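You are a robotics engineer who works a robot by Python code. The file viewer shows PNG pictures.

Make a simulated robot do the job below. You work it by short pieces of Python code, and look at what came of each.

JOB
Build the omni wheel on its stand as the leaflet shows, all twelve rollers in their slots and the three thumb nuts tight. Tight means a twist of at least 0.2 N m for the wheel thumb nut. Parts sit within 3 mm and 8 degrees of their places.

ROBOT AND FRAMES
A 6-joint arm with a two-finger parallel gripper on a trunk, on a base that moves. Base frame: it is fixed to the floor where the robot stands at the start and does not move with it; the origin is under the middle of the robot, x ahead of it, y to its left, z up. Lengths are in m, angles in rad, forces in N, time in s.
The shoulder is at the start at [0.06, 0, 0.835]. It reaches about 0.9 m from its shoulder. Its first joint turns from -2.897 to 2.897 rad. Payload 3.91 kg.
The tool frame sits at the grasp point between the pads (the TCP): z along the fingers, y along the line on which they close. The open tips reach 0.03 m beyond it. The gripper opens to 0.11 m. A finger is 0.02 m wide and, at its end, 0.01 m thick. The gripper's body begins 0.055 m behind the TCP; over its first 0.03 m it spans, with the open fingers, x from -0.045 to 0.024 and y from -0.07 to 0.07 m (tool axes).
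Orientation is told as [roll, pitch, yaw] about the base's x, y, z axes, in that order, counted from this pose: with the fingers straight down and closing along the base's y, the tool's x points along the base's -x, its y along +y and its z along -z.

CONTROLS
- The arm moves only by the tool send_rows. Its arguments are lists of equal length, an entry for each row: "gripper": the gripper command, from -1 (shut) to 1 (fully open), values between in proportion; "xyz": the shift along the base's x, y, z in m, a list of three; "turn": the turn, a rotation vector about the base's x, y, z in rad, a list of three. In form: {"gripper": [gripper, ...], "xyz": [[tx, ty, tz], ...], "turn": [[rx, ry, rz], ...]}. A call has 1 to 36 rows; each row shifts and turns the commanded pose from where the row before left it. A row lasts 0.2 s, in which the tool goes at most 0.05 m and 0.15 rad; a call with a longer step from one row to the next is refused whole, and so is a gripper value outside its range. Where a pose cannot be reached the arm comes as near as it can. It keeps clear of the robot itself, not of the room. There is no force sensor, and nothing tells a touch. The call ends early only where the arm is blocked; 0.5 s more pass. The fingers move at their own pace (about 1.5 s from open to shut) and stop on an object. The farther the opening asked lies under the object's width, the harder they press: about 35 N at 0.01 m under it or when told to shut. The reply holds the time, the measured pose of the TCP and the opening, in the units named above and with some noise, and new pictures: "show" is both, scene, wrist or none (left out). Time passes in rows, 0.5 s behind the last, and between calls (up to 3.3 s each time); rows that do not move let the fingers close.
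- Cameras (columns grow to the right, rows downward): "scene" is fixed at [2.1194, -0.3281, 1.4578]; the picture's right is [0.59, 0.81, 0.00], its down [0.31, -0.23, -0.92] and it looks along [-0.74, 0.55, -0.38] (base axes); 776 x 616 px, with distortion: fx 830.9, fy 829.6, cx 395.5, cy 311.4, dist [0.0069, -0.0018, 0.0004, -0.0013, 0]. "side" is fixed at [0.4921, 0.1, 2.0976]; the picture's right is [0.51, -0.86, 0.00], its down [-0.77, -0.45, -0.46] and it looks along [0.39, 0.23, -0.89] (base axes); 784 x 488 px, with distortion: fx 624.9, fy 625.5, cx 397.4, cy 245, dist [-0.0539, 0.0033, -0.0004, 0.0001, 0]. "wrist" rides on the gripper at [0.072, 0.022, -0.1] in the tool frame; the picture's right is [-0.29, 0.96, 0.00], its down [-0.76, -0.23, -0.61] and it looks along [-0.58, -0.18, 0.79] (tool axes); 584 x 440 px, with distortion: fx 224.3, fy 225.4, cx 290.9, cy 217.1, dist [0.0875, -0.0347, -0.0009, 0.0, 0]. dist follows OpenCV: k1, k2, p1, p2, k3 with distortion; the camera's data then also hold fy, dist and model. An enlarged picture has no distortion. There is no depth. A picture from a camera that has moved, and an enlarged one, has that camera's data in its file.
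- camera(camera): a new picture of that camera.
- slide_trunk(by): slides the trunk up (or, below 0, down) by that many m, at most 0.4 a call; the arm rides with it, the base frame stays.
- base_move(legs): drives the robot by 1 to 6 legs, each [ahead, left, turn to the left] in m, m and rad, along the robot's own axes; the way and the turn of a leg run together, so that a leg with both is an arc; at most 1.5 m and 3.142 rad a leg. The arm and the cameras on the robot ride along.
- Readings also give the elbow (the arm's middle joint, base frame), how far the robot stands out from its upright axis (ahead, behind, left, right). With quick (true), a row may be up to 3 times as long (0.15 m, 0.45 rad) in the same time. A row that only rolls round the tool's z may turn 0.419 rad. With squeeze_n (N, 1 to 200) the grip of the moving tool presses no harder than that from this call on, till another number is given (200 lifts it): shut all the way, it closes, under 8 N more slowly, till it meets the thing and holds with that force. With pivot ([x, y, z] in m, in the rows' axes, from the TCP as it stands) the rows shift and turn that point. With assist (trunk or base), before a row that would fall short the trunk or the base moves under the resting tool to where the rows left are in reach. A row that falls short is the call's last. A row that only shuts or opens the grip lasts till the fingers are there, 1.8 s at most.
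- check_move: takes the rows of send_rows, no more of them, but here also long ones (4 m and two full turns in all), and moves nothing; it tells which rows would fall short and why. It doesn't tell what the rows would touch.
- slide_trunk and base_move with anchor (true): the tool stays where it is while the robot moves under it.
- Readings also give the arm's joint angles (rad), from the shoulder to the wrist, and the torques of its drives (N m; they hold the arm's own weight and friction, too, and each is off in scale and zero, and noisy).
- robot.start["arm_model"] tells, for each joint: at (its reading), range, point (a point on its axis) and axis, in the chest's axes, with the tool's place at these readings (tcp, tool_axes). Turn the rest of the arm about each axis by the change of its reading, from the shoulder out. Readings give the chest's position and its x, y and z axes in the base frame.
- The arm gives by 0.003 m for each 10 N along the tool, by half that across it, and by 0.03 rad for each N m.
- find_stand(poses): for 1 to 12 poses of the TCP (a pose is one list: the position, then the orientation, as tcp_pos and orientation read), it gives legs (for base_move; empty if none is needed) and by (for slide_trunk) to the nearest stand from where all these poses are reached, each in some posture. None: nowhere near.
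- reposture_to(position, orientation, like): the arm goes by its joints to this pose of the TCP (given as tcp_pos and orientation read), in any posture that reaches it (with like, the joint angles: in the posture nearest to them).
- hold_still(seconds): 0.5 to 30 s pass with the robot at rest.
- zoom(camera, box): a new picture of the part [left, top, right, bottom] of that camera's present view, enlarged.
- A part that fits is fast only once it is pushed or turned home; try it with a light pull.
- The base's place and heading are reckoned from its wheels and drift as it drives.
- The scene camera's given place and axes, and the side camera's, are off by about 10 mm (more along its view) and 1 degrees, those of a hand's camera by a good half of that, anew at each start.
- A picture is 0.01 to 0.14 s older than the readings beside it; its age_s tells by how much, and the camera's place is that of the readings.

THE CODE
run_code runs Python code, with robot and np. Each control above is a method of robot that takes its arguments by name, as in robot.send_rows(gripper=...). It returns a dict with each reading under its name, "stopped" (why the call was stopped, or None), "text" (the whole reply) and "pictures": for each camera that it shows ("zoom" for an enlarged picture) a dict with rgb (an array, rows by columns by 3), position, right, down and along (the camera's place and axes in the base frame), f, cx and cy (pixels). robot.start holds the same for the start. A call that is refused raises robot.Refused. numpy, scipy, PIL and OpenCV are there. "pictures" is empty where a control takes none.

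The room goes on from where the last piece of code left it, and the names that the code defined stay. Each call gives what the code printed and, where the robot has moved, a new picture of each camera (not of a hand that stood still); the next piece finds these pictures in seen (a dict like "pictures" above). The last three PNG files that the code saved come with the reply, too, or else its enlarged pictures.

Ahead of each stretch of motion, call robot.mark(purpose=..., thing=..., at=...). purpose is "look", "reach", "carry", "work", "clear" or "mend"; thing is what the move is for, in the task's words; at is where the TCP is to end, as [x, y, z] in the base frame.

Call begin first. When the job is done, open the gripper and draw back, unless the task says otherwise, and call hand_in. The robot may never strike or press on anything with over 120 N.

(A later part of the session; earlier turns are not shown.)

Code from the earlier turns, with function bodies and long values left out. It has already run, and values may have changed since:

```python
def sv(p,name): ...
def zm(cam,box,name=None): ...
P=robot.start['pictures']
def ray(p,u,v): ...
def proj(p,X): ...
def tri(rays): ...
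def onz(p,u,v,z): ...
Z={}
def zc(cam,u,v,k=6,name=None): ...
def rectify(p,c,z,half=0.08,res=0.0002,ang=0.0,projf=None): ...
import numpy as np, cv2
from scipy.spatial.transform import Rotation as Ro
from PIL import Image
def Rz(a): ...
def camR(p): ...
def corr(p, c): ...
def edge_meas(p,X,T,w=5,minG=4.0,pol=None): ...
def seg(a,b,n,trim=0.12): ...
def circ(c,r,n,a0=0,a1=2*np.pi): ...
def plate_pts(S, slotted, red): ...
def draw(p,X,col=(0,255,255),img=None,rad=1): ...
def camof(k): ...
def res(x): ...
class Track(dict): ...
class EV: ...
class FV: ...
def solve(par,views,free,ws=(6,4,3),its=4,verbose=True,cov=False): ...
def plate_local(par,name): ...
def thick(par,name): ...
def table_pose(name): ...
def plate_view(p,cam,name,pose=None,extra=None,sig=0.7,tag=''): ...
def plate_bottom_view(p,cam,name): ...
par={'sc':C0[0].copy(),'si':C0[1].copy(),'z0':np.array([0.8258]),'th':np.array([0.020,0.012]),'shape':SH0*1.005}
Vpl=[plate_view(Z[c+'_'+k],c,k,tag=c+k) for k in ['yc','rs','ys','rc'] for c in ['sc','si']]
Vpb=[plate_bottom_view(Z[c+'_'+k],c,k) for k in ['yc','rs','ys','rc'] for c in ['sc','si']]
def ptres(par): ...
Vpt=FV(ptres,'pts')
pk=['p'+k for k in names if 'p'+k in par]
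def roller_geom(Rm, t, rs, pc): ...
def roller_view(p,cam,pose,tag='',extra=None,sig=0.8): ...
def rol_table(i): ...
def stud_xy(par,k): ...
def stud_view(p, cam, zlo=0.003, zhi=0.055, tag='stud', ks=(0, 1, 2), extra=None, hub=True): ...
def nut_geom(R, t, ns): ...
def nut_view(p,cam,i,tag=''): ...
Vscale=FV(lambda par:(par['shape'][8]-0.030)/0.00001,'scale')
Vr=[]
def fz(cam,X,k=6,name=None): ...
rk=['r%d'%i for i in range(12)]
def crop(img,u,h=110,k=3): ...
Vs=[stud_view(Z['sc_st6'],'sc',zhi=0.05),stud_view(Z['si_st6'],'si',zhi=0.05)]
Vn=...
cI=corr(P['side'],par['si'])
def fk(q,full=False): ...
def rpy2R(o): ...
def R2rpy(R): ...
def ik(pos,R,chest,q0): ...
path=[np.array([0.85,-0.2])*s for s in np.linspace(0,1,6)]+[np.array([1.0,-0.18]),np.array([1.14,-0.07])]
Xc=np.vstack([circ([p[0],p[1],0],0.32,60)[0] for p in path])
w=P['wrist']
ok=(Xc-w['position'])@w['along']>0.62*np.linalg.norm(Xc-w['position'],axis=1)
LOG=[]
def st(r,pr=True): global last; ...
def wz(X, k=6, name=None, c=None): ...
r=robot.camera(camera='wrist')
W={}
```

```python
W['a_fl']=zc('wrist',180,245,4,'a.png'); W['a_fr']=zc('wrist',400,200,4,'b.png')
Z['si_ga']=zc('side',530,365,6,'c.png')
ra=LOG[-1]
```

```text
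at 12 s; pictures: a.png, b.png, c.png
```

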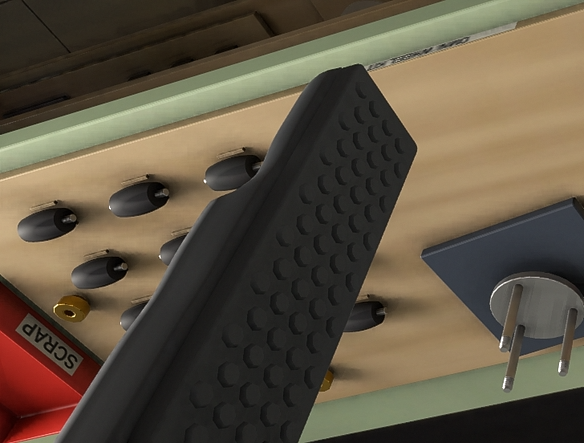

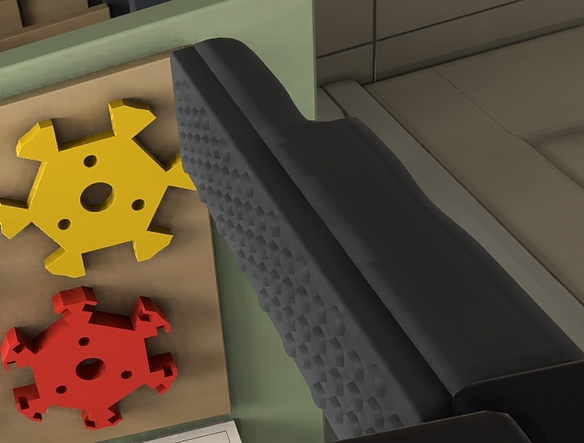

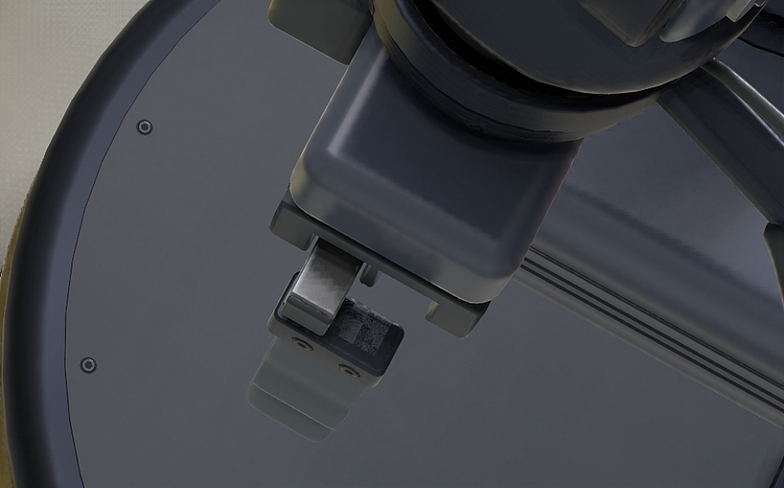

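```python
def T_of(R,t): T=np.eye(4);T[:3,:3]=R;T[:3,3]=t;return T
def Tread(r): return T_of(rpy2R(r['orientation']),r['tcp_pos'])
def Tpic(p): return T_of(camR(p),p['position'])
MN=[np.linalg.inv(Tread(robot.start))@Tpic(P['wrist']),np.linalg.inv(Tread(ra))@Tpic(W['a_pl'])]
for m in MN: print(m[:3].round(4))
def mean_T(Ts): return T_of(Ro.from_matrix([T[:3,:3] for T in Ts]).mean().as_matrix(),np.mean([T[:3,3] for T in Ts],0))
M0=mean_T(MN)
def setT(p,T):
    q=dict(p);q['position']=T[:3,3].copy();q['right'],q['down'],q['along']=T[:3,:3].T;return q
def dT(c): return T_of(Ro.from_rotvec(c[3:6]).as_matrix(),c[:3])
def toolT(par,p,stn=None):
    T=Tpic(p)@np.linalg.inv(M0)
    return T@dT(par[stn]) if stn else T
def wcam(stn):
    if stn and stn not in par: par[stn]=np.zeros(6)
    return lambda par,p: setT(p,toolT(par,p,stn)@M0@dT(par['wr']))
def tcam(par,p): return setT(p,M0@dT(par['wr']))   # camera in the tool frame
par['wr']=np.zeros(6); par['fg']=np.array([0.0095,0.0005,0.030])
def fcorner(par,sx,sy,w): fw,fy,ft=par['fg']; return np.array([sx*fw,sy*(w/2+fy),ft])
def fres(par):
    r=[]
    for k,sx,sy,uv in [('a_fl',1,-1,(361.5,63.5)),('a_fl',-1,-1,(418.5,148)),('a_fr',1,1,(170.5,52.5)),('a_fr',-1,1,(182,168))]:
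        r+=list((proj(tcam(par,W[k]),fcorner(par,sx,sy,0.11))[0]-uv)/1.5)
    return np.array(r)
Vf=FV(fres,'fing')
Vwp=FV(lambda par:np.r_[par['wr']/[.004,.004,.008,.008,.008,.008],(par['fg']-[0.0097,0.0004,0.030])/[0.0006,0.0004,0.0005]],'wprior')
sd=solve(par,[Vf,Vwp],['wr','fg'],ws=(0,),its=6,cov=True);print(par['wr'].round(4),sd['wr'].round(4),par['fg'].round(4),fres(par).round(1))
pc=wcam('sa')(par,W['a_pl'])
for k,uv in {'yc':(411,117),'rs':(403,288),'ys':(166,209),'rc':(212,339)}.items():
    print(k,(onz(pc,*uv,par['z0'][0]+thick(par,k))[:2]-par[k][:2]).round(4))
```

```text
[[-2.901e-01 -7.605e-01 -5.809e-01  7.220e-02]
 [ 9.570e-01 -2.303e-01 -1.764e-01  2.260e-02]
 [ 4.000e-04 -6.071e-01  7.946e-01 -9.970e-02]]
[[-2.926e-01 -7.580e-01 -5.830e-01  7.100e-02]
 [ 9.562e-01 -2.316e-01 -1.787e-01  2.310e-02]
 [ 4.000e-04 -6.098e-01  7.926e-01 -1.005e-01]]
fing:8/0.49 wprior:9/0.17
[ 0.0041 -0.0053  0.0007  0.0037  0.0012  0.006 ] [0.0012 0.0011 0.0012 0.0073 0.0071 0.0026] [0.0098 0.0004 0.0299] [-0.3 -0.9  0.3  0.6 -0.3  0.9  0.4 -0.7]
yc [ 0.0219 -0.0085]
rs [ 0.0214 -0.0091]
ys [ 0.0217 -0.0072]
rc [ 0.0198 -0.0087]
at 12 s; pictures: none, as the robot has not moved
```

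```python
from scipy.spatial.transform import Slerp
CMD={'p':np.array(ra['tcp_pos']),'R':rpy2R(ra['orientation']),'g':1.0}
def gw(w): return float(np.clip(w/0.055-1,-1,1))
def Ry(yaw): return rpy2R([0,0,yaw])
def plan(wps,start=None,acc=2.5):
    # wps: dicts p,R,g,v (m per row),w (rad per row),b (blend radius at this point)
    s=start or CMD; Ps=[np.array(s['p'],float)];Rs=[s['R']];Gs=[s['g']];V=[];Wm=[];B=[0]
    for w in wps:
        Ps.append(np.array(w.get('p',Ps[-1]),float));Rs.append(w.get('R',Rs[-1]));Gs.append(w.get('g',Gs[-1]));V.append(w.get('v',0.046));Wm.append(w.get('w',0.14));B.append(w.get('b',0.02))
    n=len(wps); rv=[np.array(wps[i]['rv'],float) if 'rv' in wps[i] else Ro.from_matrix(Rs[i+1]@Rs[i].T).as_rotvec() for i in range(n)]
    L=[np.linalg.norm(Ps[i+1]-Ps[i]) for i in range(n)]
    def at(i,u): return Ps[i]+u*(Ps[i+1]-Ps[i]),Ro.from_rotvec(u*rv[i]).as_matrix()@Rs[i],Gs[i]+u*(Gs[i+1]-Gs[i])
    D=[]
    for i in range(n):
        u0=0 if i==0 else min(0.45,B[i]/max(L[i],1e-6)); u1=1 if i==n-1 else 1-min(0.45,B[i+1]/max(L[i],1e-6))
        for u in np.linspace(u0,u1,60): D.append(at(i,u)+(V[i],Wm[i]))
        if i<n-1:
            v0=min(0.45,B[i+1]/max(L[i+1],1e-6))
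            for t in np.linspace(0,1,30)[1:-1]:
                a=at(i,u1+(1-u1)*(2*t-t*t)); b=at(i+1,v0*t*t)
                D.append((a[0]+b[0]-Ps[i+1],b[1]@Rs[i+1].T@a[1],a[2]+b[2]-Gs[i+1],V[i]*(1-t)+V[i+1]*t,Wm[i]*(1-t)+Wm[i+1]*t))
    p=np.array([d[0] for d in D]);R=Ro.from_matrix(np.array([d[1] for d in D]));g=np.array([d[2] for d in D]);v=np.array([d[3] for d in D]);wm=np.array([d[4] for d in D])
    dp=np.linalg.norm(np.diff(p,axis=0),axis=1);dr=(R[1:]*R[:-1].inv()).magnitude()
    ds=np.maximum(np.maximum(dp/0.046,dr/0.14),1e-7); lim=ds/np.maximum(np.maximum(dp/v[1:],dr/wm[1:]),1e-7)
    sp=np.r_[0.04,np.minimum(lim,1.0)];sp[-1]=0.02;a=1/acc
    for i in range(1,len(sp)): sp[i]=min(sp[i],np.sqrt(sp[i-1]**2+2*a*ds[i-1]))
    for i in range(len(sp)-2,-1,-1): sp[i]=min(sp[i],np.sqrt(sp[i+1]**2+2*a*ds[i]))
    t=np.r_[0,np.cumsum(ds/((sp[1:]+sp[:-1])/2))]; N=max(1,int(np.ceil(t[-1]))); tt=np.linspace(0,t[-1],N+1)[1:]; tt[-1]=t[-1]
    pp=np.array([np.interp(tt,t,p[:,k]) for k in range(3)]).T; RR=Slerp(t,R)(tt).as_matrix(); gg=np.interp(tt,t,g)
    return [(pp[i],RR[i],float(np.clip(gg[i],-1,1))) for i in range(N)]
def rows_of(poses):
    p,R=CMD['p'],CMD['R'];xyz=[];turn=[];gr=[]
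    for q,Q,g in poses:
        xyz.append([float(x) for x in q-p]);turn.append([float(x) for x in Ro.from_matrix(Q@R.T).as_rotvec()]);gr.append(float(g));p,R=q,Q
    return dict(gripper=gr,xyz=xyz,turn=turn)
def send(poses,pr=True,**kw):
    for i in range(0,len(poses),36):
        ch=poses[i:i+36]; r=robot.send_rows(**rows_of(ch),**kw); CMD.update(p=np.array(ch[-1][0]),R=ch[-1][1],g=ch[-1][2]); st(r,False)
        LOG[-1]['cmd']=T_of(CMD['R'],CMD['p'])
        e=np.array(r['tcp_pos'])-CMD['p']; er=Ro.from_matrix(rpy2R(r['orientation'])@CMD['R'].T).as_rotvec()
        extra=[l for l in r['text'].split('\n') if l.split(':')[0] not in('time_s','tcp_pos','orientation','grip_width','joint angles','joint torques','elbow','trunk travel left (down, up)','robot x, y, heading','stands out','chest position','chest axes')]
        if pr or r['stopped'] or extra: print('t %.1f n%d tcp'%(r['time_s'],len(ch)),r['tcp_pos'],'err mm',(e*1e3).round(1),'mrad',(er*1e3).round(0),'w',r['grip_width'],'q',np.round(r['joint angles'],2)[[0,1,3,4,5,6]],'tq',np.array(r['joint torques'])[[0,1,3,4,5,6]],'chz',r['chest position'][2],r['stopped'] or '',extra or '')
        if r['stopped']: raise RuntimeError('stopped: '+str(r['stopped']))
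    return r
def go(*wps,pr=True,**kw): return send(plan(list(wps)),pr,**kw)
def grip(w,n=1,pr=True,**kw): return send([(CMD['p'],CMD['R'],gw(w))]*n,pr,**kw)
hov=np.array([0.774,0.512,0.832+0.03+0.075])
ps=plan([dict(p=hov+[0.004,-0.03,0.06],R=Ry(np.radians(90.5)),b=0.05),dict(p=hov)])
print(len(ps),robot.check_move(**rows_of(ps))['text'])
send(ps)
```

```text
15 every row is in reach
t 15.0 n15 tcp [0.7749, 0.5141, 0.9363] err mm [ 0.9  2.1 -0.7] mrad [-3.  1. -4.] w 0.1101 q [-0.64  1.17  0.53  0.    1.44  0.63] tq [-1.000e-02 -2.293e+01 -8.370e+00 -6.000e-02 -2.000e-02  1.100e-01] chz 1.0448  ["joints allow a turn about the tool's z of: [2.269, -3.491]"]
at 15 s; pictures: scene, wrist, side
```

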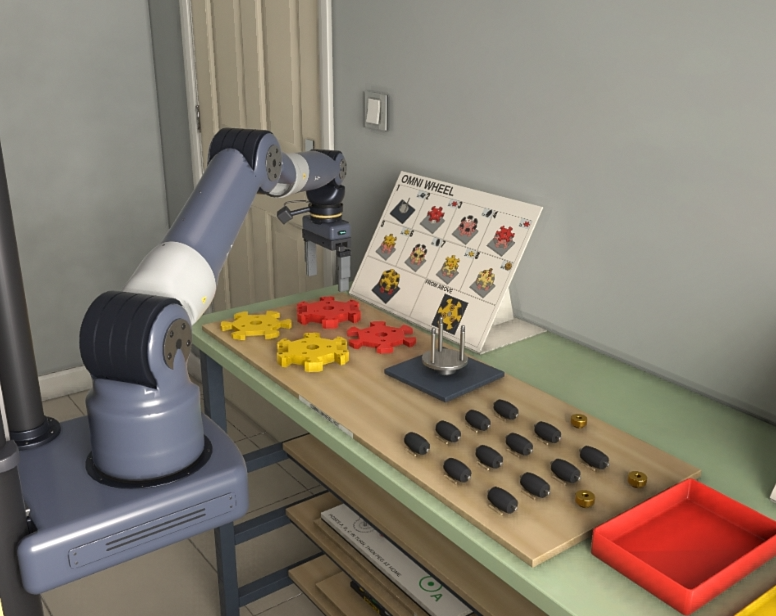

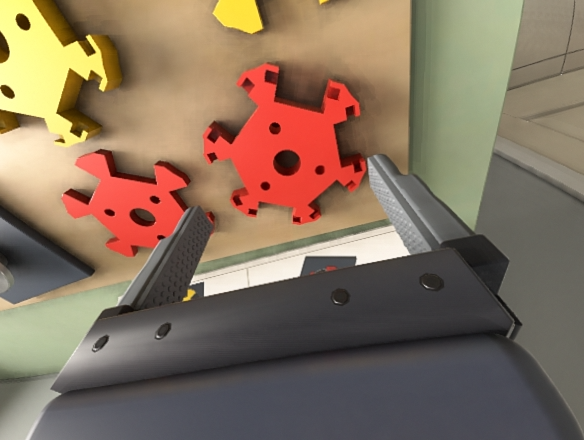

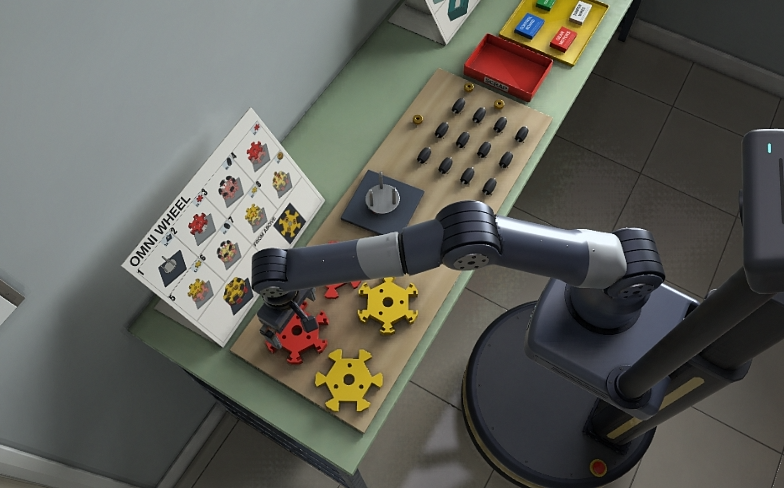

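```python
np.set_printoptions(suppress=True,linewidth=170)
rb=LOG[-1]
W['b_rs']=zc('wrist',287,145,2.4,'a.png'); W['b_rc']=zc('wrist',135,200,3.5); W['b_ys']=zc('wrist',70,75,3)
W['b_fl']=zc('wrist',180,245,4); W['b_fr']=zc('wrist',400,200,4,'b.png')
Z['sc_gb']=zc('scene',328,262,6,'c.png')
m=np.linalg.inv(Tread(rb))@Tpic(W['b_rs']);MN.append(m);print(m[:3].round(4)); print(W['b_rs']['position'],seen['wrist']['position'])
print((np.linalg.inv(rb['cmd'])@Tpic(W['b_rs']))[:3].round(4))
```

```text
[[-0.2883 -0.7593 -0.5834  0.0716]
 [ 0.9575 -0.23   -0.1739  0.0214]
 [-0.0021 -0.6088  0.7933 -0.1002]]
[0.754  0.4427 1.0367] [0.754  0.4427 1.0367]
[[-0.2917 -0.7603 -0.5804  0.0691]
 [ 0.9565 -0.2333 -0.1752  0.0206]
 [-0.0022 -0.6063  0.7953 -0.0997]]
at 15 s; pictures: a.png, b.png, c.png
```

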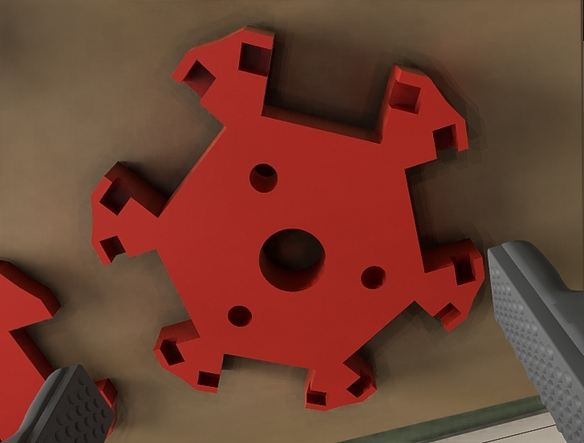

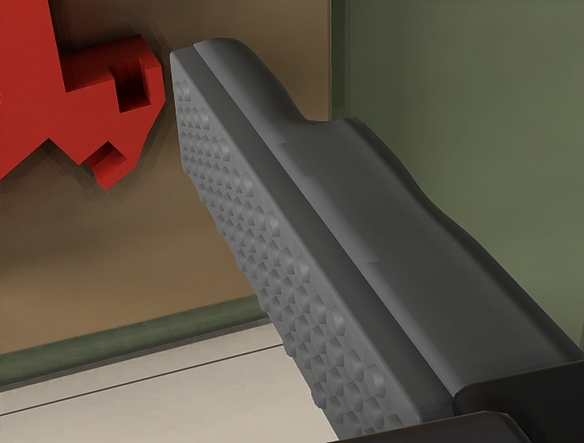

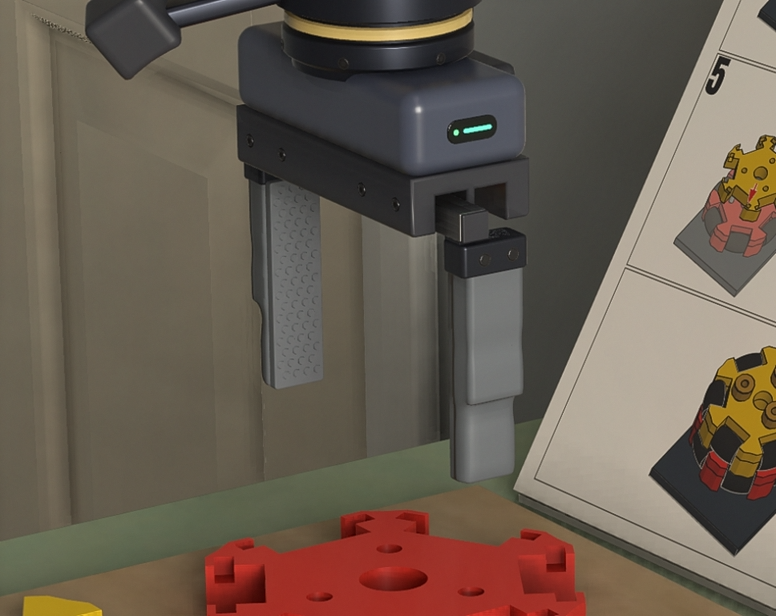

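```python
M0=mean_T(MN); M0[:3,3]=[0.0718,0.022,-0.1]
def shift_all(d):
    d=np.array(d)
    for k in ['yc','rs','ys','rc','st','n1','n2','n3']+rk: par[k][:2]+=d[:2]
    for k in pk: par[k]+=d
    par['z0']+=d[2]
    par['sc'][:3]+=camR(P['scene']).T@d; par['si'][:3]+=camR(P['side']).T@d
pc=wcam('sb')(par,W['b_rs']); d=onz(pc,292,260,par['z0'][0]+0.018)[:2]-par['rs'][:2]; print(d)
shift_all([d[0],d[1],0])
def free_view(pc_fn):  # keep points that are not behind the fingers or the body
    pass
def not_hand(w,stn=None):
    # mask for hand-camera edge points: drop those hidden by the fingers or the gripper body
    def f(par,pc,X,T):
        Tt=Tpic(pc)@np.linalg.inv(M0@dT(par['wr'])); Xl=(X-Tt[:3,3])@Tt[:3,:3]; c=(M0@dT(par['wr']))[:3,3]
        m=np.ones(len(X),bool)
        for lo,hi in [((-0.0115,w/2-0.001,-0.06),(0.0115,w/2+0.0125,0.031)),((-0.0115,-w/2-0.0125,-0.06),(0.0115,-w/2+0.001,0.031)),
                      ((-0.0125,w/2-0.001,-0.06),(0.0125,w/2+0.017,0.002)),((-0.0125,-w/2-0.017,-0.06),(0.0125,-w/2+0.001,0.002)),((-0.05,-0.075,-0.12),(0.0255,0.075,-0.054))]:
            dd=Xl-c; t0=(np.array(lo)-c)/dd; t1=(np.array(hi)-c)/dd
            tn=np.minimum(t0,t1).max(1); tf=np.maximum(t0,t1).min(1); m&=~((tn<tf)&(tn<1)&(tf>0))
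        return m
    return f
Vwa=[plate_view(W['a_pl'],wcam('sa'),k,extra=not_hand(0.11),tag='a'+k) for k in['yc','rs','ys','rc']]+[stud_view(W['a_st'],wcam('sa'),zhi=0.05,tag='ast',extra=not_hand(0.11))]+[roller_view(W['a_ro'],wcam('sa'),rol_table(i),'ar%d'%i,not_hand(0.11)) for i in(7,11,10)]
Vwb=[plate_view(W['b_'+k],wcam('sb'),k,extra=not_hand(0.11),tag='b'+k) for k in['rs','ys','rc']]
# first: each station alone, by points
def stn_init(stn,obs):
    f=FV(lambda par:np.r_[np.concatenate([proj(wcam(stn)(par,p),X)[0]-uv for p,X,uv in obs]),par[stn]/[.01,.01,.01,.02,.02,.02]])
    solve(par,[f],[stn],ws=(0,),its=5,verbose=False)
def top(k,h=None):
    R,t=table_pose(k)(par); return t if h is None else t+R@Rz(h*2*np.pi/3)@[0.03,0,0]
stn_init('sa',[(W['a_pl'],top(k),uv) for k,uv in {'yc':(411,117),'rs':(403,288),'ys':(166,209),'rc':(212,339)}.items()]+[(W['a_st'],par['pstudA'],(335,347)),(W['a_ro'],par['pn3'],(197,333))])
solve(par,Vwa,['sa'],ws=(6,4,3)); print(par['sa'].round(4))
stn_init('sb',[(W['b_rs'],top('rs'),(292,260)),(W['b_rs'],top('rs',0),(240,316)),(W['b_rs'],top('rs',1),(373,277)),(W['b_rs'],top('rs',2),(263,178)),(seen['wrist'],top('rc'),(142,216))])
solve(par,Vwb[:1],['sb'],ws=(8,4),verbose=False);solve(par,Vwb,['sb'],ws=(8,4,3)); print(par['sb'].round(4))
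im=Z['sc_gb']['rgb']
a=cv2.resize(im[300:400,240:340],None,fx=6,fy=6,interpolation=cv2.INTER_CUBIC); b=cv2.resize(im[400:500,430:530],None,fx=6,fy=6,interpolation=cv2.INTER_CUBIC)
Image.fromarray(np.hstack([a,b])).save('a.png'); Image.fromarray(Vwb[0].show(par)).save('b.png')
```

```text
[ 0.02206666 -0.00621336]
ayc:159/0.10 ars:226/0.21 ays:204/0.23 arc:184/0.17 ast:139/0.55 ar7:69/0.20 ar11:69/0.17 ar10:69/0.11
[ 0.0021  0.0028  0.0001  0.0002 -0.0051  0.0084]
brs:213/0.23 bys:115/0.32 brc:153/0.49
[ 0.0012  0.0004 -0.0008  0.0016 -0.0049  0.0086]
at 15 s; pictures: a.png, b.png
```

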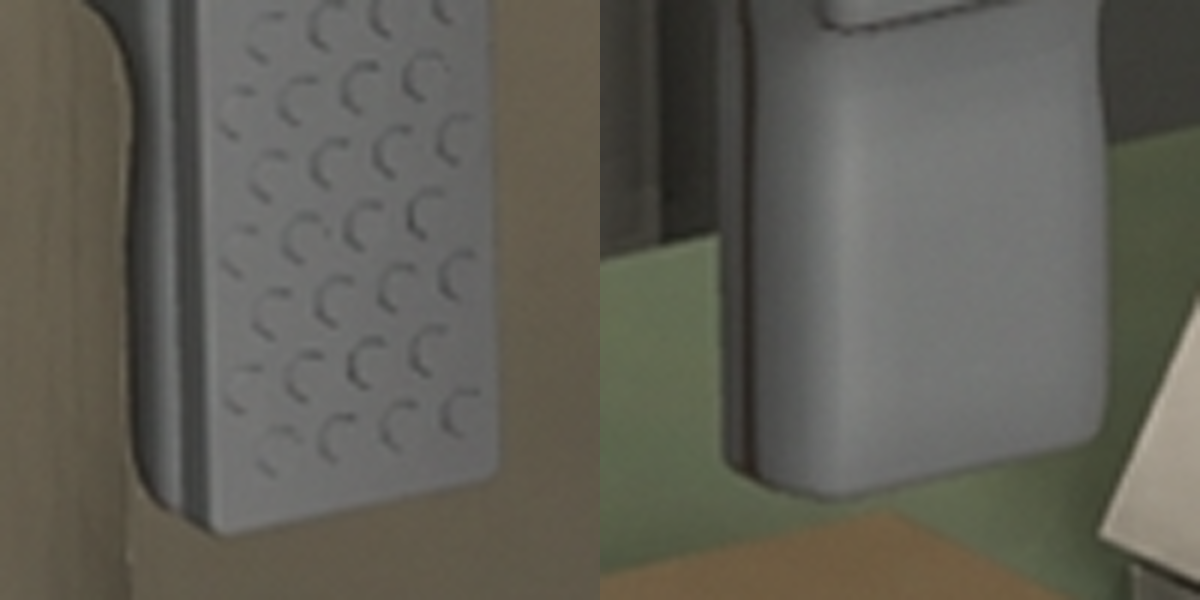

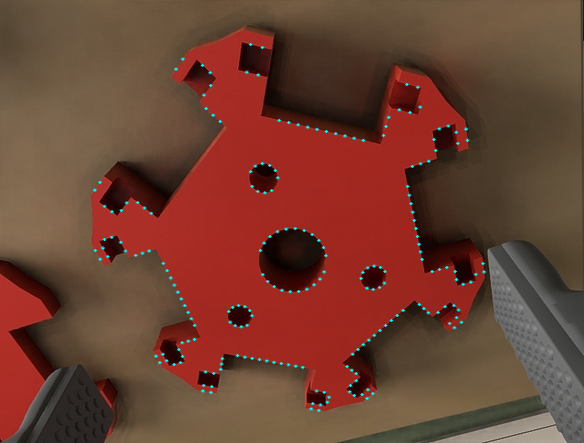

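```python
def Xtool(T,X): return np.atleast_2d(X)@T[:3,:3].T+T[:3,3]
def gres(par):
    T=toolT(par,W['b_rs'],'sb'); pc=corr(Z['sc_gb'],par['sc'])
    X=Xtool(T,np.array([fcorner(par,1,1,.11),fcorner(par,-1,1,.11),fcorner(par,1,-1,.11)]))
    return (proj(pc,X)-[[275.3,389.1],[322.8,378.4],[450.3,476.8]])/0.3
Vgb=FV(gres,'gb')
def fres(par):
    r=[]
    for k,sx,sy,uv in [('a_fl',1,-1,(361.5,63.5)),('a_fl',-1,-1,(418.5,148)),('a_fr',1,1,(170,52.5)),('a_fr',-1,1,(182,169))]:
        r+=list((proj(tcam(par,W[k]),fcorner(par,sx,sy,0.11))[0]-uv)/0.6)
    return np.array(r)
Vf=FV(fres,'fing')
STN=['sa','sb']
Vsn=FV(lambda par:np.concatenate([par[s]/[.0001,.0001,.0001,.0003,.0003,.0003] for s in STN]),'stn')
Vprior=FV(lambda par:np.r_[par['sc']/[.03,.03,.03,.03,.03,.03],par['si']/[.03,.03,.03,.03,.03,.03]],'prior')
FIX=Vpl+Vpb+Vr+Vs+Vn+[Vpt,Vprior,Vscale]
allfree=['sc','si','z0','th','shape','yc','rs','ys','rc','st','ssh','n1','n2','n3','nsh','rz','rsh','wr','fg']+rk+pk
import time; t=time.time()
for v in FIX+Vwa+Vwb: v.measure(par,3)
class NR:
    robust=False
    def __init__(s,v): s.v=v;s.name=v.name; r=v.res(par); s.w=1/(1+(r/1.2)**2) if v.robust else 1
    def measure(s,par,w): pass
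    def res(s,par): return s.v.res(par)*s.w
solve(par,[NR(v) for v in FIX+Vwa+Vwb]+[Vf,Vwp,Vgb,Vsn],allfree+STN,ws=(0,),its=4,verbose=False)
sd=solve(par,FIX+Vwa+Vwb+[Vf,Vwp,Vgb,Vsn],allfree+STN,ws=(3,),its=3,cov=True); print(time.time()-t)
for k in allfree+STN: print(k,par[k].round(4),sd[k].round(4))
print(fres(par).round(1),gres(par).round(1))
```

```text
scyc:208/0.39 siyc:179/0.49 scrs:230/0.12 sirs:206/0.11 scys:236/0.12 siys:239/0.13 scrc:210/0.30 sirc:186/0.34 ycb:14/0.77 ycb:27/0.48 rsb:23/0.37 rsb:14/0.04 ysb:24/0.62 ysb:28/0.25 rcb:28/0.75 rcb:28/0.23 sc0:69/0.12 si0:74/0.13 sc1:68/0.08 si1:74/0.15 sc2:69/0.19 si2:75/0.19 sc3:68/0.14 si3:75/0.14 sc4:70/0.16 si4:70/0.17 sc5:70/0.10 si5:70/0.14 sc6:70/0.09 si6:70/0.16 sc7:68/0.12 si7:70/0.12 sc8:74/0.11 si8:70/0.13 sc9:74/0.14 si9:70/0.24 sc10:70/0.19 si10:70/0.21 sc11:70/0.11 si11:70/0.15 stud:142/0.29 stud:146/0.42 scn1:56/0.33 sin1:56/0.38 scn2:56/0.35 sin2:56/0.38 scn3:56/0.30 sin3:56/0.38 pts:45/0.30 prior:12/0.38 scale:1/0.12 ayc:155/0.11 ars:225/0.21 ays:204/0.22 arc:184/0.19 ast:135/0.48 ar7:69/0.19 ar11:69/0.14 ar10:69/0.12 brs:212/0.19 bys:115/0.15 brc:153/0.63 fing:8/1.05 wprior:9/0.28 gb:6/0.78 stn:12/0.98
9.258283376693726
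sc [ 0.0177  0.0042 -0.0208  0.0255  0.0022 -0.01  ] [0.0007 0.0005 0.0006 0.0001 0.0004 0.0002]
si [ 0.0194 -0.013  -0.0068  0.0054 -0.0164 -0.0066] [0.0005 0.0006 0.0006 0.0004 0.0004 0.0004]
z0 [0.8321] [0.0005]
th [0.0179 0.0097] [0. 0.]
shape [0.044  0.019  0.0645 0.0545 0.0615 0.0274 0.012  0.0046 0.03  ] [0. 0. 0. 0. 0. 0. 0. 0. 0.]
yc [0.744  0.3658 0.5359] [0.0001 0.0001 0.0006]
rs [0.7736 0.5172 0.5364] [0.0001 0.0001 0.0006]
ys [ 0.9292  0.3856 -1.0366] [0.0001 0.0001 0.0005]
rc [0.9368 0.5354 1.5828] [0.0001 0.0001 0.0006]
st [1.1365 0.5288 0.6401] [0.0002 0.0002 0.0011]
ssh [0.0357 0.0039 0.068  0.0399] [0.0001 0.     1.     0.    ]
n1 [ 1.3961  0.5863 -0.1891] [0.0002 0.0003 0.0364]
n2 [ 1.5569  0.5252 -0.0131] [0.0003 0.0004 0.033 ]
n3 [ 1.5469  0.4308 -0.1243] [0.0003 0.0003 0.0305]
nsh [0.0043 0.0123 0.0147] [0.     0.     0.0001]
rz [0.0122] [0.0001]
rsh [0.0124 0.018  0.0102 0.003  0.0257] [0. 0. 0. 0. 0.]
wr [ 0.005  -0.0058 -0.0006 -0.0004  0.0001  0.0088] [0.0001 0.0003 0.0004 0.0003 0.0003 0.0004]
fg [0.0099 0.0008 0.0299] [0.     0.0001 0.0005]
r0 [1.3069 0.5151 0.0133] [0.0002 0.0003 0.0025]
r1 [1.3077 0.455  0.013 ] [0.0002 0.0003 0.0025]
r2 [1.3084 0.3951 0.0115] [0.0002 0.0002 0.0024]
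r3 [1.3091 0.335  0.0123] [0.0002 0.0002 0.0023]
r4 [1.397  0.5163 0.0124] [0.0002 0.0003 0.0026]
r5 [1.3977 0.4562 0.0135] [0.0002 0.0003 0.0024]
r6 [1.3984 0.3962 0.0129] [0.0003 0.0003 0.0023]
r7 [1.3991 0.3362 0.012 ] [0.0003 0.0003 0.0021]
r8 [1.487  0.5173 0.0135] [0.0003 0.0003 0.0024]
r9 [1.4876 0.4574 0.015 ] [0.0003 0.0003 0.0023]
r10 [1.4884 0.3973 0.0136] [0.0003 0.0003 0.0022]
r11 [1.4891 0.3374 0.0135] [0.0003 0.0003 0.002 ]
pstudA [1.1095 0.54   0.9324] [0.0003 0.0003 0.0005]
pstudB [1.1402 0.4987 0.9324] [0.0003 0.0003 0.0005]
pstudC [1.1609 0.5465 0.9323] [0.0003 0.0003 0.0005]
pc1 [1.2187 0.464  0.8435] [0.0003 0.0003 0.0005]
pc2 [1.0728 0.4461 0.8435] [0.0003 0.0003 0.0005]
pc3 [1.2011 0.6109 0.8435] [0.0003 0.0003 0.0005]
pn1 [1.3963 0.5862 0.8469] [0.0004 0.0004 0.0006]
pn2 [1.5569 0.5252 0.8469] [0.0004 0.0005 0.0006]
pn3 [1.547  0.4311 0.8469] [0.0004 0.0004 0.0006]
sa [ 0.0001 -0.      0.0001 -0.0005  0.0003  0.0001] [0.0001 0.0001 0.0001 0.0003 0.0003 0.0002]
sb [-0.0001  0.     -0.0001  0.0006 -0.0003 -0.0001] [0.0001 0.0001 0.0001 0.0002 0.0003 0.0002]
[-0.9 -1.3  1.1  1.6 -0.4  0.9  0.5 -5.3] [[ 0.8 -2.4]
 [ 3.5 -0.7]
 [-0.4  0.7]]
at 15 s; pictures: none, as the robot has not moved
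```

```python
def actual():
    p=robot.camera(camera='wrist')['pictures']['wrist']; return toolT(par,p)
BIAS={'p':np.zeros(3),'R':np.eye(3)}
ERR=[]
def rebias(pr=True,keep=False):
    T=actual(); e=T[:3,3]-CMD['p']; Q=T[:3,:3]@CMD['R'].T
    ERR.append((CMD['p'].copy(),CMD['R'].copy(),e,Ro.from_matrix(Q).as_rotvec(),last['joint angles']))
    if not keep: BIAS.update(p=e,R=Q)
    if pr: print('actual',T[:3,3].round(4),'rpy deg',np.degrees(R2rpy(T[:3,:3])).round(2),'bias mm',(e*1e3).round(2),'mrad',(Ro.from_matrix(Q).as_rotvec()*1e3).round(1))
    return T
def wp(p,R=None,w=None,**kw):
    d=dict(p=np.array(p,float)-BIAS['p'],**kw)
    if R is not None: d['R']=BIAS['R'].T@R
    if w is not None: d['g']=gw(w)
    return d
rebias()
z0=par['z0'][0]
pg=np.r_[par['rs'][:2],z0+0.034]; Rg=Ry(par['rs'][2]+np.pi/3)
go(wp(pg+[0,0,0.03],Rg,0.1,b=0.005),wp(pg,Rg,0.1,v=0.015))
rebias()
grip(0.074)
rebias(keep=True)
```

```text
actual [0.7752 0.5144 0.9365] rpy deg [ 0.15  0.13 90.42] bias mm [ 1.22  2.43 -0.52] mrad [-2.3  2.5 -1.4]
t 17.0 n5 tcp [0.7738, 0.5166, 0.8661] err mm [ 1.4  1.9 -0.5] mrad [-0. -1. -7.] w 0.0998 q [-0.64  1.25  0.57 -0.    1.32  0.63] tq [ -0.18 -24.04  -7.68  -0.02  -0.01   0.07] chz 1.0448  ["joints allow a turn about the tool's z of: [2.269, -3.491]"]
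actual [0.7744 0.5159 0.8669] rpy deg [-0.22  0.01 90.5 ] bias mm [1.97 1.13 0.23] mrad [-2.4 -1.4 -5.5]
t 17.8 n1 tcp [0.7742, 0.5148, 0.8675] err mm [1.8 0.1 0.9] mrad [-1. -0. -0.] w 0.0875 q [-0.64  1.25  0.57 -0.    1.32  0.63] tq [ -0.32 -24.31  -7.59  -0.12  -0.03   0.13] chz 1.0448  ["joints allow a turn about the tool's z of: [2.269, -3.491]"]
actual [0.7729 0.5164 0.867 ] rpy deg [-0.22  0.08 90.95] bias mm [0.49 1.69 0.34] mrad [-3.6 -1.3  2.4]
at 18 s; pictures: scene, wrist, side
```

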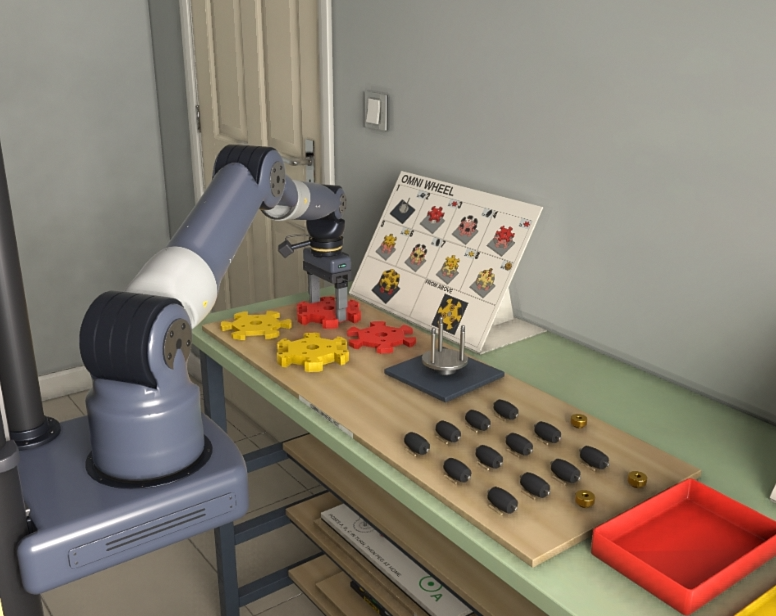

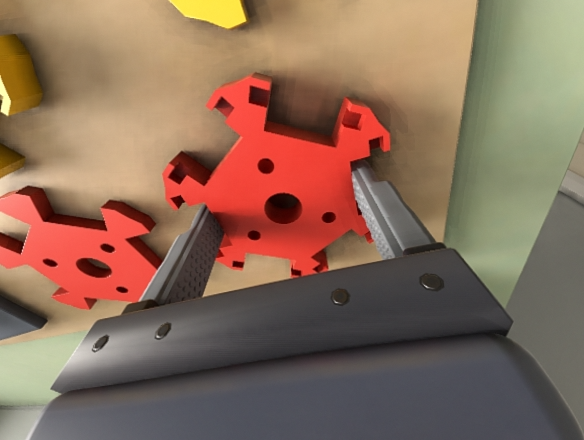

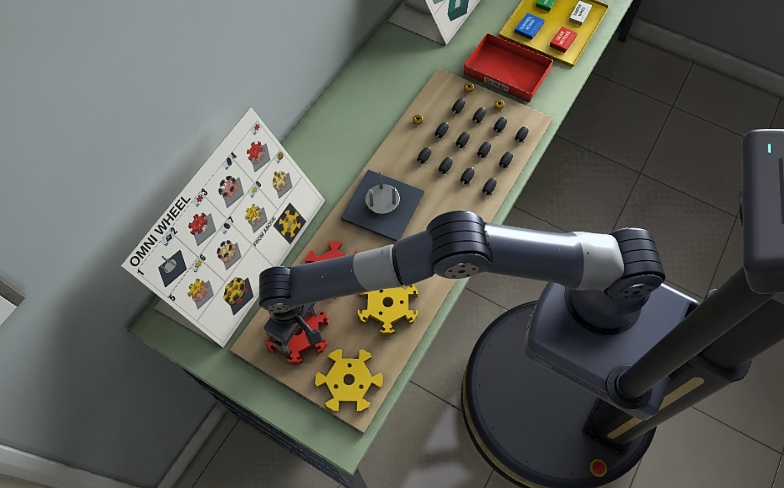

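```python
def wzoom_on(Xs,margin=8,name=None,p=None):
    p=p or robot.camera(camera='wrist')['pictures']['wrist']
    u=proj(wcam(None)(par,p),Xs); u=u[((np.atleast_2d(Xs)-p['position'])@p['along'])>0.02]
    lo=np.clip(u.min(0)-margin,0,[584,440]); hi=np.clip(u.max(0)+margin,0,[584,440])
    if (hi-lo).min()<15: return None
    c=(lo+hi)/2; k=min(6,584/(hi-lo)[0],440/(hi-lo)[1]); return zc('wrist',c[0],c[1],max(k,1.0),name)
def plate_ring(R,t): return circ((0,0,0),0.07,16)[0]@R.T+t
def held_pose(key):   # pose in the tool frame
    def f(par):
        c=par[key]; return Ro.from_rotvec(c[3:6]).as_matrix()@HELD[key],c[:3]
    return f
HELD={}
W['c_rs']=wzoom_on(plate_ring(*table_pose('rs')(par)),name='a.png'); W['c_rc']=wzoom_on(plate_ring(*table_pose('rc')(par)))
Tc=toolT(par,W['c_rs']); Rp,tp=table_pose('rs')(par); Th=np.linalg.inv(Tc)@T_of(Rp,tp)
HELD['h']=Th[:3,:3]; par['h']=np.r_[Th[:3,3],0,0,0]; print(par['h'].round(4))
vh=plate_view(W['c_rs'],tcam,'rs',held_pose('h'),not_hand(0.0875),tag='held')
sd=solve(par,[vh],['h'],ws=(6,4,3),cov=True); print(par['h'].round(4),sd['h'].round(4))
vc=plate_view(W['c_rc'],wcam('sc_'),'rc',extra=not_hand(0.0875),tag='rc')
Z['sc_c']=fz('scene',tp,6,'b.png'); Z['si_c']=fz('side',tp,6,'c.png')
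def held_world(key,p,stn):
    def f(par):
        T=toolT(par,p,stn); R,t=held_pose(key)(par); return T[:3,:3]@R,T[:3,:3]@t+T[:3,3]
    return f
v2=plate_view(Z['sc_c'],'sc','rs',held_world('h',W['c_rs'],'sc_'),tag='sc'); v3=plate_view(Z['si_c'],'si','rs',held_world('h',W['c_rs'],'sc_'),tag='si')
sd=solve(par,[vc,v2,v3],['sc_'],ws=(6,4,3),cov=True); print(par['sc_'].round(4),sd['sc_'].round(4))
R,t=held_world('h',W['c_rs'],'sc_')(par); print(t.round(4),tp.round(4),Ro.from_matrix(R@Rp.T).as_rotvec().round(4))
print('vision tool',toolT(par,W['c_rs'],'sc_')[:3,3].round(4),np.degrees(R2rpy(toolT(par,W['c_rs'],'sc_')[:3,:3])).round(2))
```

```text
[-0.0008 -0.0007  0.017   0.      0.      0.    ]
held:167/0.15
[-0.0019 -0.0001  0.0179  0.0003  0.0015 -0.0017] [0.     0.     0.0001 0.0014 0.0013 0.0007]
rc:166/0.50 sc:207/0.13 si:115/0.16
[ 0.0011 -0.0011 -0.0009 -0.     -0.0017  0.001 ] [0.     0.     0.     0.0002 0.0005 0.0002]
[0.7741 0.5173 0.85  ] [0.7736 0.5172 0.85  ] [ 0.0002 -0.0003  0.0007]
vision tool [0.774  0.5154 0.8679] [-0.22 -0.02 90.9 ]
at 18 s; pictures: a.png, b.png, c.png
```

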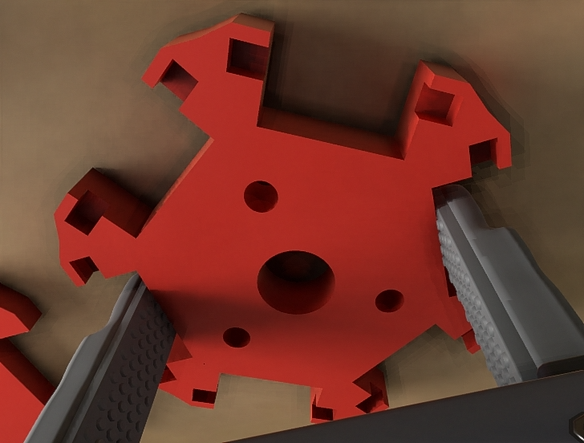

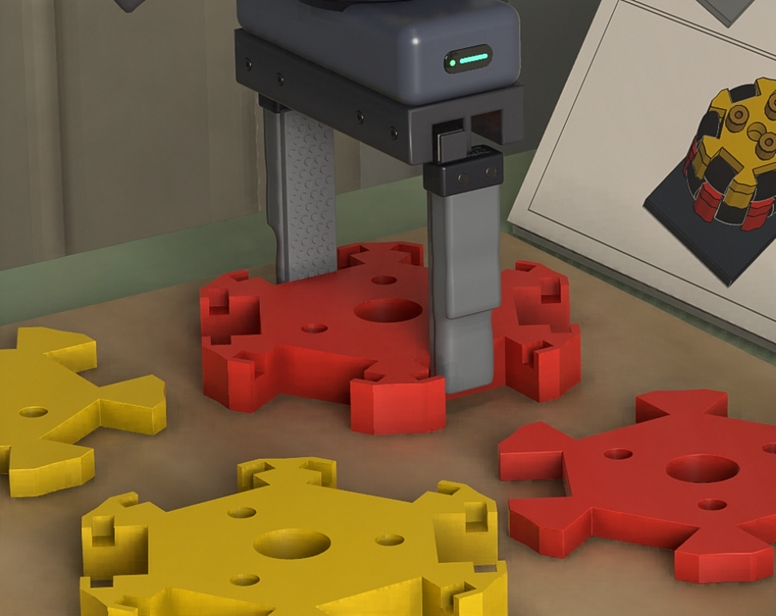

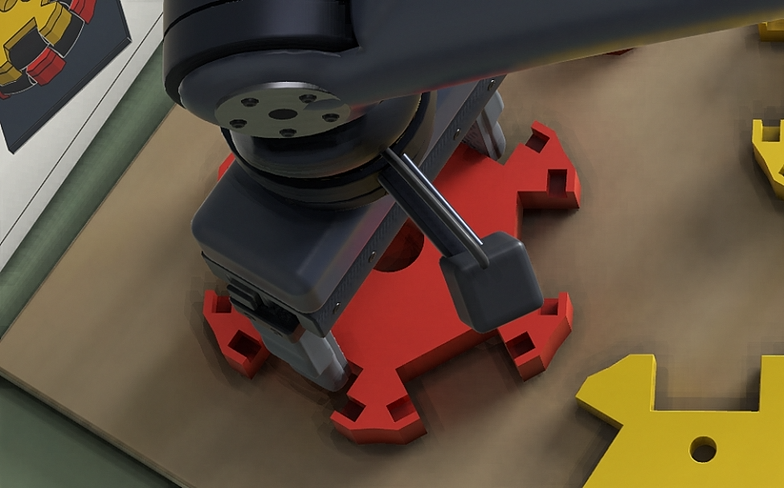

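```python
def setbias(T,pr=True,keep=False):
    e=T[:3,3]-CMD['p']; Q=T[:3,:3]@CMD['R'].T
    VB.append((CMD['p'].copy(),CMD['R'].copy(),e,Ro.from_matrix(Q).as_rotvec(),last['joint angles']))
    if not keep: BIAS.update(p=e,R=Q)
    if pr: print('tool',T[:3,3].round(4),'rpy deg',np.degrees(R2rpy(T[:3,:3])).round(2),'bias mm',(e*1e3).round(2),'mrad',(Ro.from_matrix(Q).as_rotvec()*1e3).round(1))
VB=[]
setbias(toolT(par,W['c_rs'],'sc_'))
def Theld(): return T_of(*held_pose('h')(par))
def tool_for(Tobj): return Tobj@np.linalg.inv(Theld())
ZST=0.9324
def plate_at(ztop,k=0): return T_of(Rz(par['st'][2]+k*2*np.pi/3),[par['st'][0],par['st'][1],ztop])
Tg=tool_for(plate_at(ZST+0.018+0.006)); print(Tg[:3,3],np.degrees(R2rpy(Tg[:3,:3])))
robot.mark(purpose='carry',thing='red slotted plate',at=[float(x) for x in tool_for(plate_at(z0+0.036+0.018))[:3,3]])
p0=CMD['p']+BIAS['p']
go(wp(p0+[0,0,0.07],b=0.04,v=0.035),wp(Tg[:3,3]+[-0.17,0,0.02],b=0.04),wp(Tg[:3,3]+[0,0,0.02],Tg[:3,:3],b=0.015),wp(Tg[:3,3],Tg[:3,:3],v=0.015))
```

```text
tool [0.774  0.5154 0.8679] rpy deg [-0.22 -0.02 90.9 ] bias mm [1.6  0.65 1.23] mrad [-1.9 -1.2  1.4]
[1.13656739 0.52690325 0.97431372] [-0.19681821 -0.01153585 96.79961099]
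t 20.8 n13 tcp [1.1382, 0.5268, 0.974] err mm [3.2 0.5 0.9] mrad [-1.  0. -4.] w 0.0875 q [-0.06  0.77  1.16 -0.    1.21 -0.06] tq [  0.17 -19.33  -7.83  -0.03  -0.07   0.06] chz 1.0457  ["joints allow a turn about the tool's z of: [2.967, -2.967]"]
at 21 s; pictures: scene, wrist, side
```

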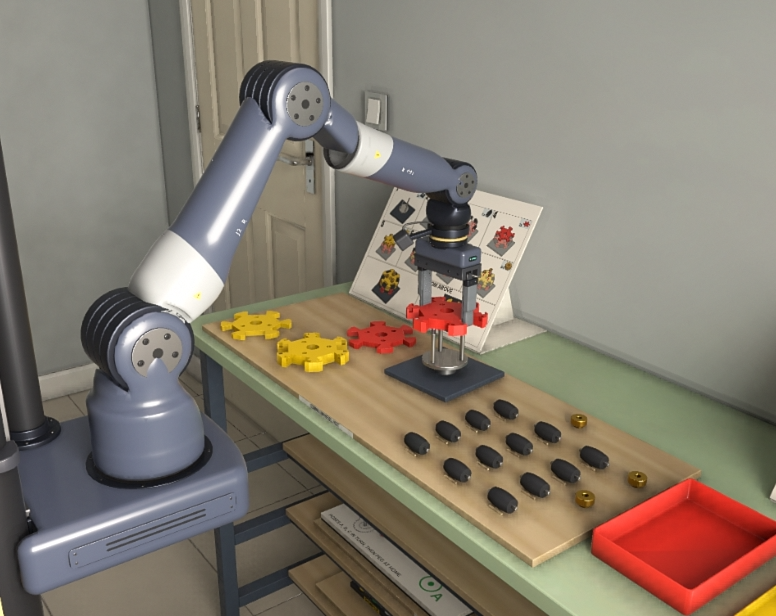

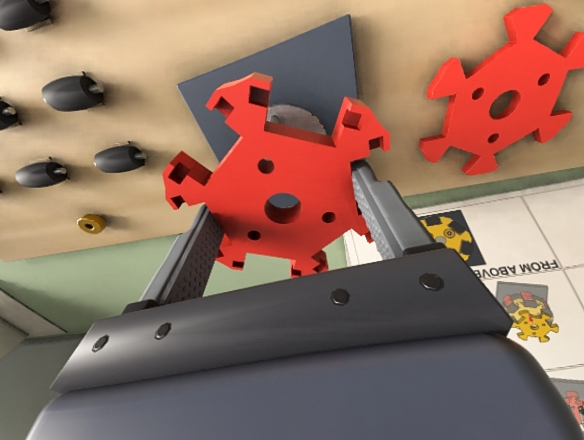

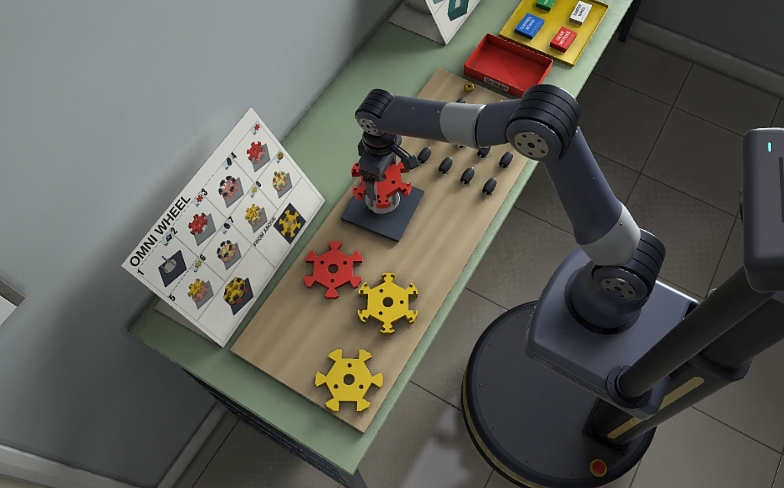

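```python
ON={'plates':['yc','ys','rc'],'rollers':list(range(12)),'nuts':[1,2,3]}
NS=[0]
def in_view(p,X,m=12):
    pc=wcam(None)(par,p); X=np.atleast_2d(X); z=(X-pc['position'])@pc['along']; u=proj(pc,X)
    return (z>0.55*np.linalg.norm(X-pc['position'],axis=1))&(u[:,0]>m)&(u[:,0]<584-m)&(u[:,1]>m)&(u[:,1]<440-m)
def static_views(stn,w,maxn=6,hide=None):
    p=robot.camera(camera='wrist')['pictures']['wrist']; pc=wcam(None)(par,p); nh=not_hand(w); vs=[]
    ex=nh if hide is None else (lambda par,pc,X,T: nh(par,pc,X,T)&hide(par,pc,X,T))
    def vis(X): return (in_view(p,X)&ex(par,pc,X,None)).mean()
    for k in ON['plates']:
        X=plate_ring(*table_pose(k)(par))
        if vis(X)>0.4:
            z=wzoom_on(X[in_view(p,X,0)],p=p)
            if z: vs.append(plate_view(z,wcam(stn),k,extra=ex,tag=k))
    c=[]
    for i in ON['rollers']:
        R,t=rol_table(i)(par); X=np.array([t+R@[a,b,cc] for a in(-.026,.026) for b in(-.012,.012) for cc in(-.012,.012)])
        if vis(X)>0.7: c.append((np.linalg.norm(t-pc['position']),i,X))
    for _,i,X in sorted(c,key=lambda x:x[0])[:maxn]:
        z=wzoom_on(X,p=p,margin=14); vs.append(roller_view(z,wcam(stn),rol_table(i),'r%d'%i,ex))
    return p,vs
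def hide_disc(fpose,rad=0.072,th=0.018):
    def f(par,pc,X,T):
        R,t=fpose(par); c=(pc['position']-t)@R; Xl=(X-t)@R; m=np.ones(len(X),bool)
        for zz in(0,-th):
            s=(zz-c[2])/(Xl[:,2]-c[2]); q=c+(Xl-c)*s[:,None]; m&=~((s>0)&(s<1)&(np.linalg.norm(q[:,:2],axis=1)<rad))
        return m
    return f
def not_hand_fixed(p,stn,w):
    def f(par,pc,X,T):
        Tt=toolT(par,p,stn); Xl=(X-Tt[:3,3])@Tt[:3,:3]; c=(pc['position']-Tt[:3,3])@Tt[:3,:3]; m=np.ones(len(X),bool)
        for lo,hi in [((-0.0115,w/2-0.001,-0.06),(0.0115,w/2+0.0125,0.031)),((-0.0115,-w/2-0.0125,-0.06),(0.0115,-w/2+0.001,0.031)),
                      ((-0.0125,w/2-0.001,-0.06),(0.0125,w/2+0.017,0.002)),((-0.0125,-w/2-0.017,-0.06),(0.0125,-w/2+0.001,0.002)),((-0.03,-0.072,-0.12),(0.027,0.072,-0.054)),((-0.047,-0.02,-0.11),(0,0.02,-0.054)),((-0.04,-0.04,-0.25),(0.04,0.04,-0.11)),((0.055,0.005,-0.13),(0.098,0.044,-0.088))]:
            dd=Xl-c; t0=(np.array(lo)-c)/dd; t1=(np.array(hi)-c)/dd
            tn=np.minimum(t0,t1).max(1); tf=np.maximum(t0,t1).min(1); m&=~((tn<tf)&(tn<1)&(tf>0))
        return m
    return f
def stn_prior(stn): return FV(lambda par:par[stn]/[.0007,.0007,.0007,.002,.002,.002])
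def locate_plate(name,w=0.0875,save=True):
    NS[0]+=1; stn='s%d'%NS[0]; par[stn]=np.zeros(6)
    p=robot.camera(camera='wrist')['pictures']['wrist']
    hw=held_world('h',p,stn)
    zh=wzoom_on(plate_ring(*hw(par)),p=p)
    vh=plate_view(zh,tcam,name,held_pose('h'),not_hand(w),tag='held')
    solve(par,[vh],['h'],ws=(7,4,3),verbose=False)
    p,vs=static_views(stn,w,hide=hide_disc(hw))
    t=hw(par)[1]; vf=[plate_view(fz(c,t-[0,0,0.01]),c[:2],name,hw,not_hand_fixed(p,stn,w),tag=c[:2]) for c in('scene','side')]
    solve(par,vf+[stn_prior(stn)],[stn],ws=(7,4,3),verbose=False); a=hw(par)
    solve(par,vf+vs+[vh,stn_prior(stn)],[stn,'h'],ws=(5,3))
    b=hw(par); print('h',par['h'].round(4),'fixed-only minus joint mm',((a[1]-b[1])*1e3).round(2),'stn',par[stn].round(4))
    if save: Image.fromarray(vf[0].show(par)).save('a.png'); Image.fromarray(vh.show(par)).save('b.png')
    CAL.append((stn,p,vs,vf,vh,par['h'].copy(),HELD['h'].copy()))
    return toolT(par,p,stn),T_of(*b)
CAL=[]
def stud_off(Tp):
    out=[]
    for k in range(3):
        h=Xtool(Tp,Rz(k*2*np.pi/3)@[0.03,0,0]-[0,0,0.018])[0]; d=[h[:2]-stud_xy(par,j)[:2] for j in range(3)]; out.append(min(d,key=np.linalg.norm))
    return (np.array(out)*1e3).round(2)
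Tt,Tp=locate_plate('rs'); setbias(Tt); print(Tp[:3,3].round(4),np.degrees(Ro.from_matrix(Tp[:3,:3]).as_euler('xyz')).round(2),'hole-stud mm',stud_off(Tp).tolist())
```

```text
sc:182/0.13 si:96/0.15 rc:212/0.19 r1:63/0.21 r0:65/0.29 r4:69/0.32 held:165/0.13
h [-0.0019 -0.0001  0.018   0.0006  0.0013 -0.0018] fixed-only minus joint mm [-0.03  0.02 -0.01] stn [-0.0001 -0.0008  0.     -0.001  -0.0015  0.0016]
tool [1.137  0.5274 0.9739] rpy deg [-0.08 -0.08 96.51] bias mm [2.02 1.16 0.84] mrad [-0.9  0.9 -3.7]
[1.1369 0.5293 0.956 ] [ 0.12  0.04 36.39] hole-stud mm [[0.41, 0.47], [0.38, 0.72], [0.17, 0.57]]
at 21 s; pictures: a.png, b.png
```

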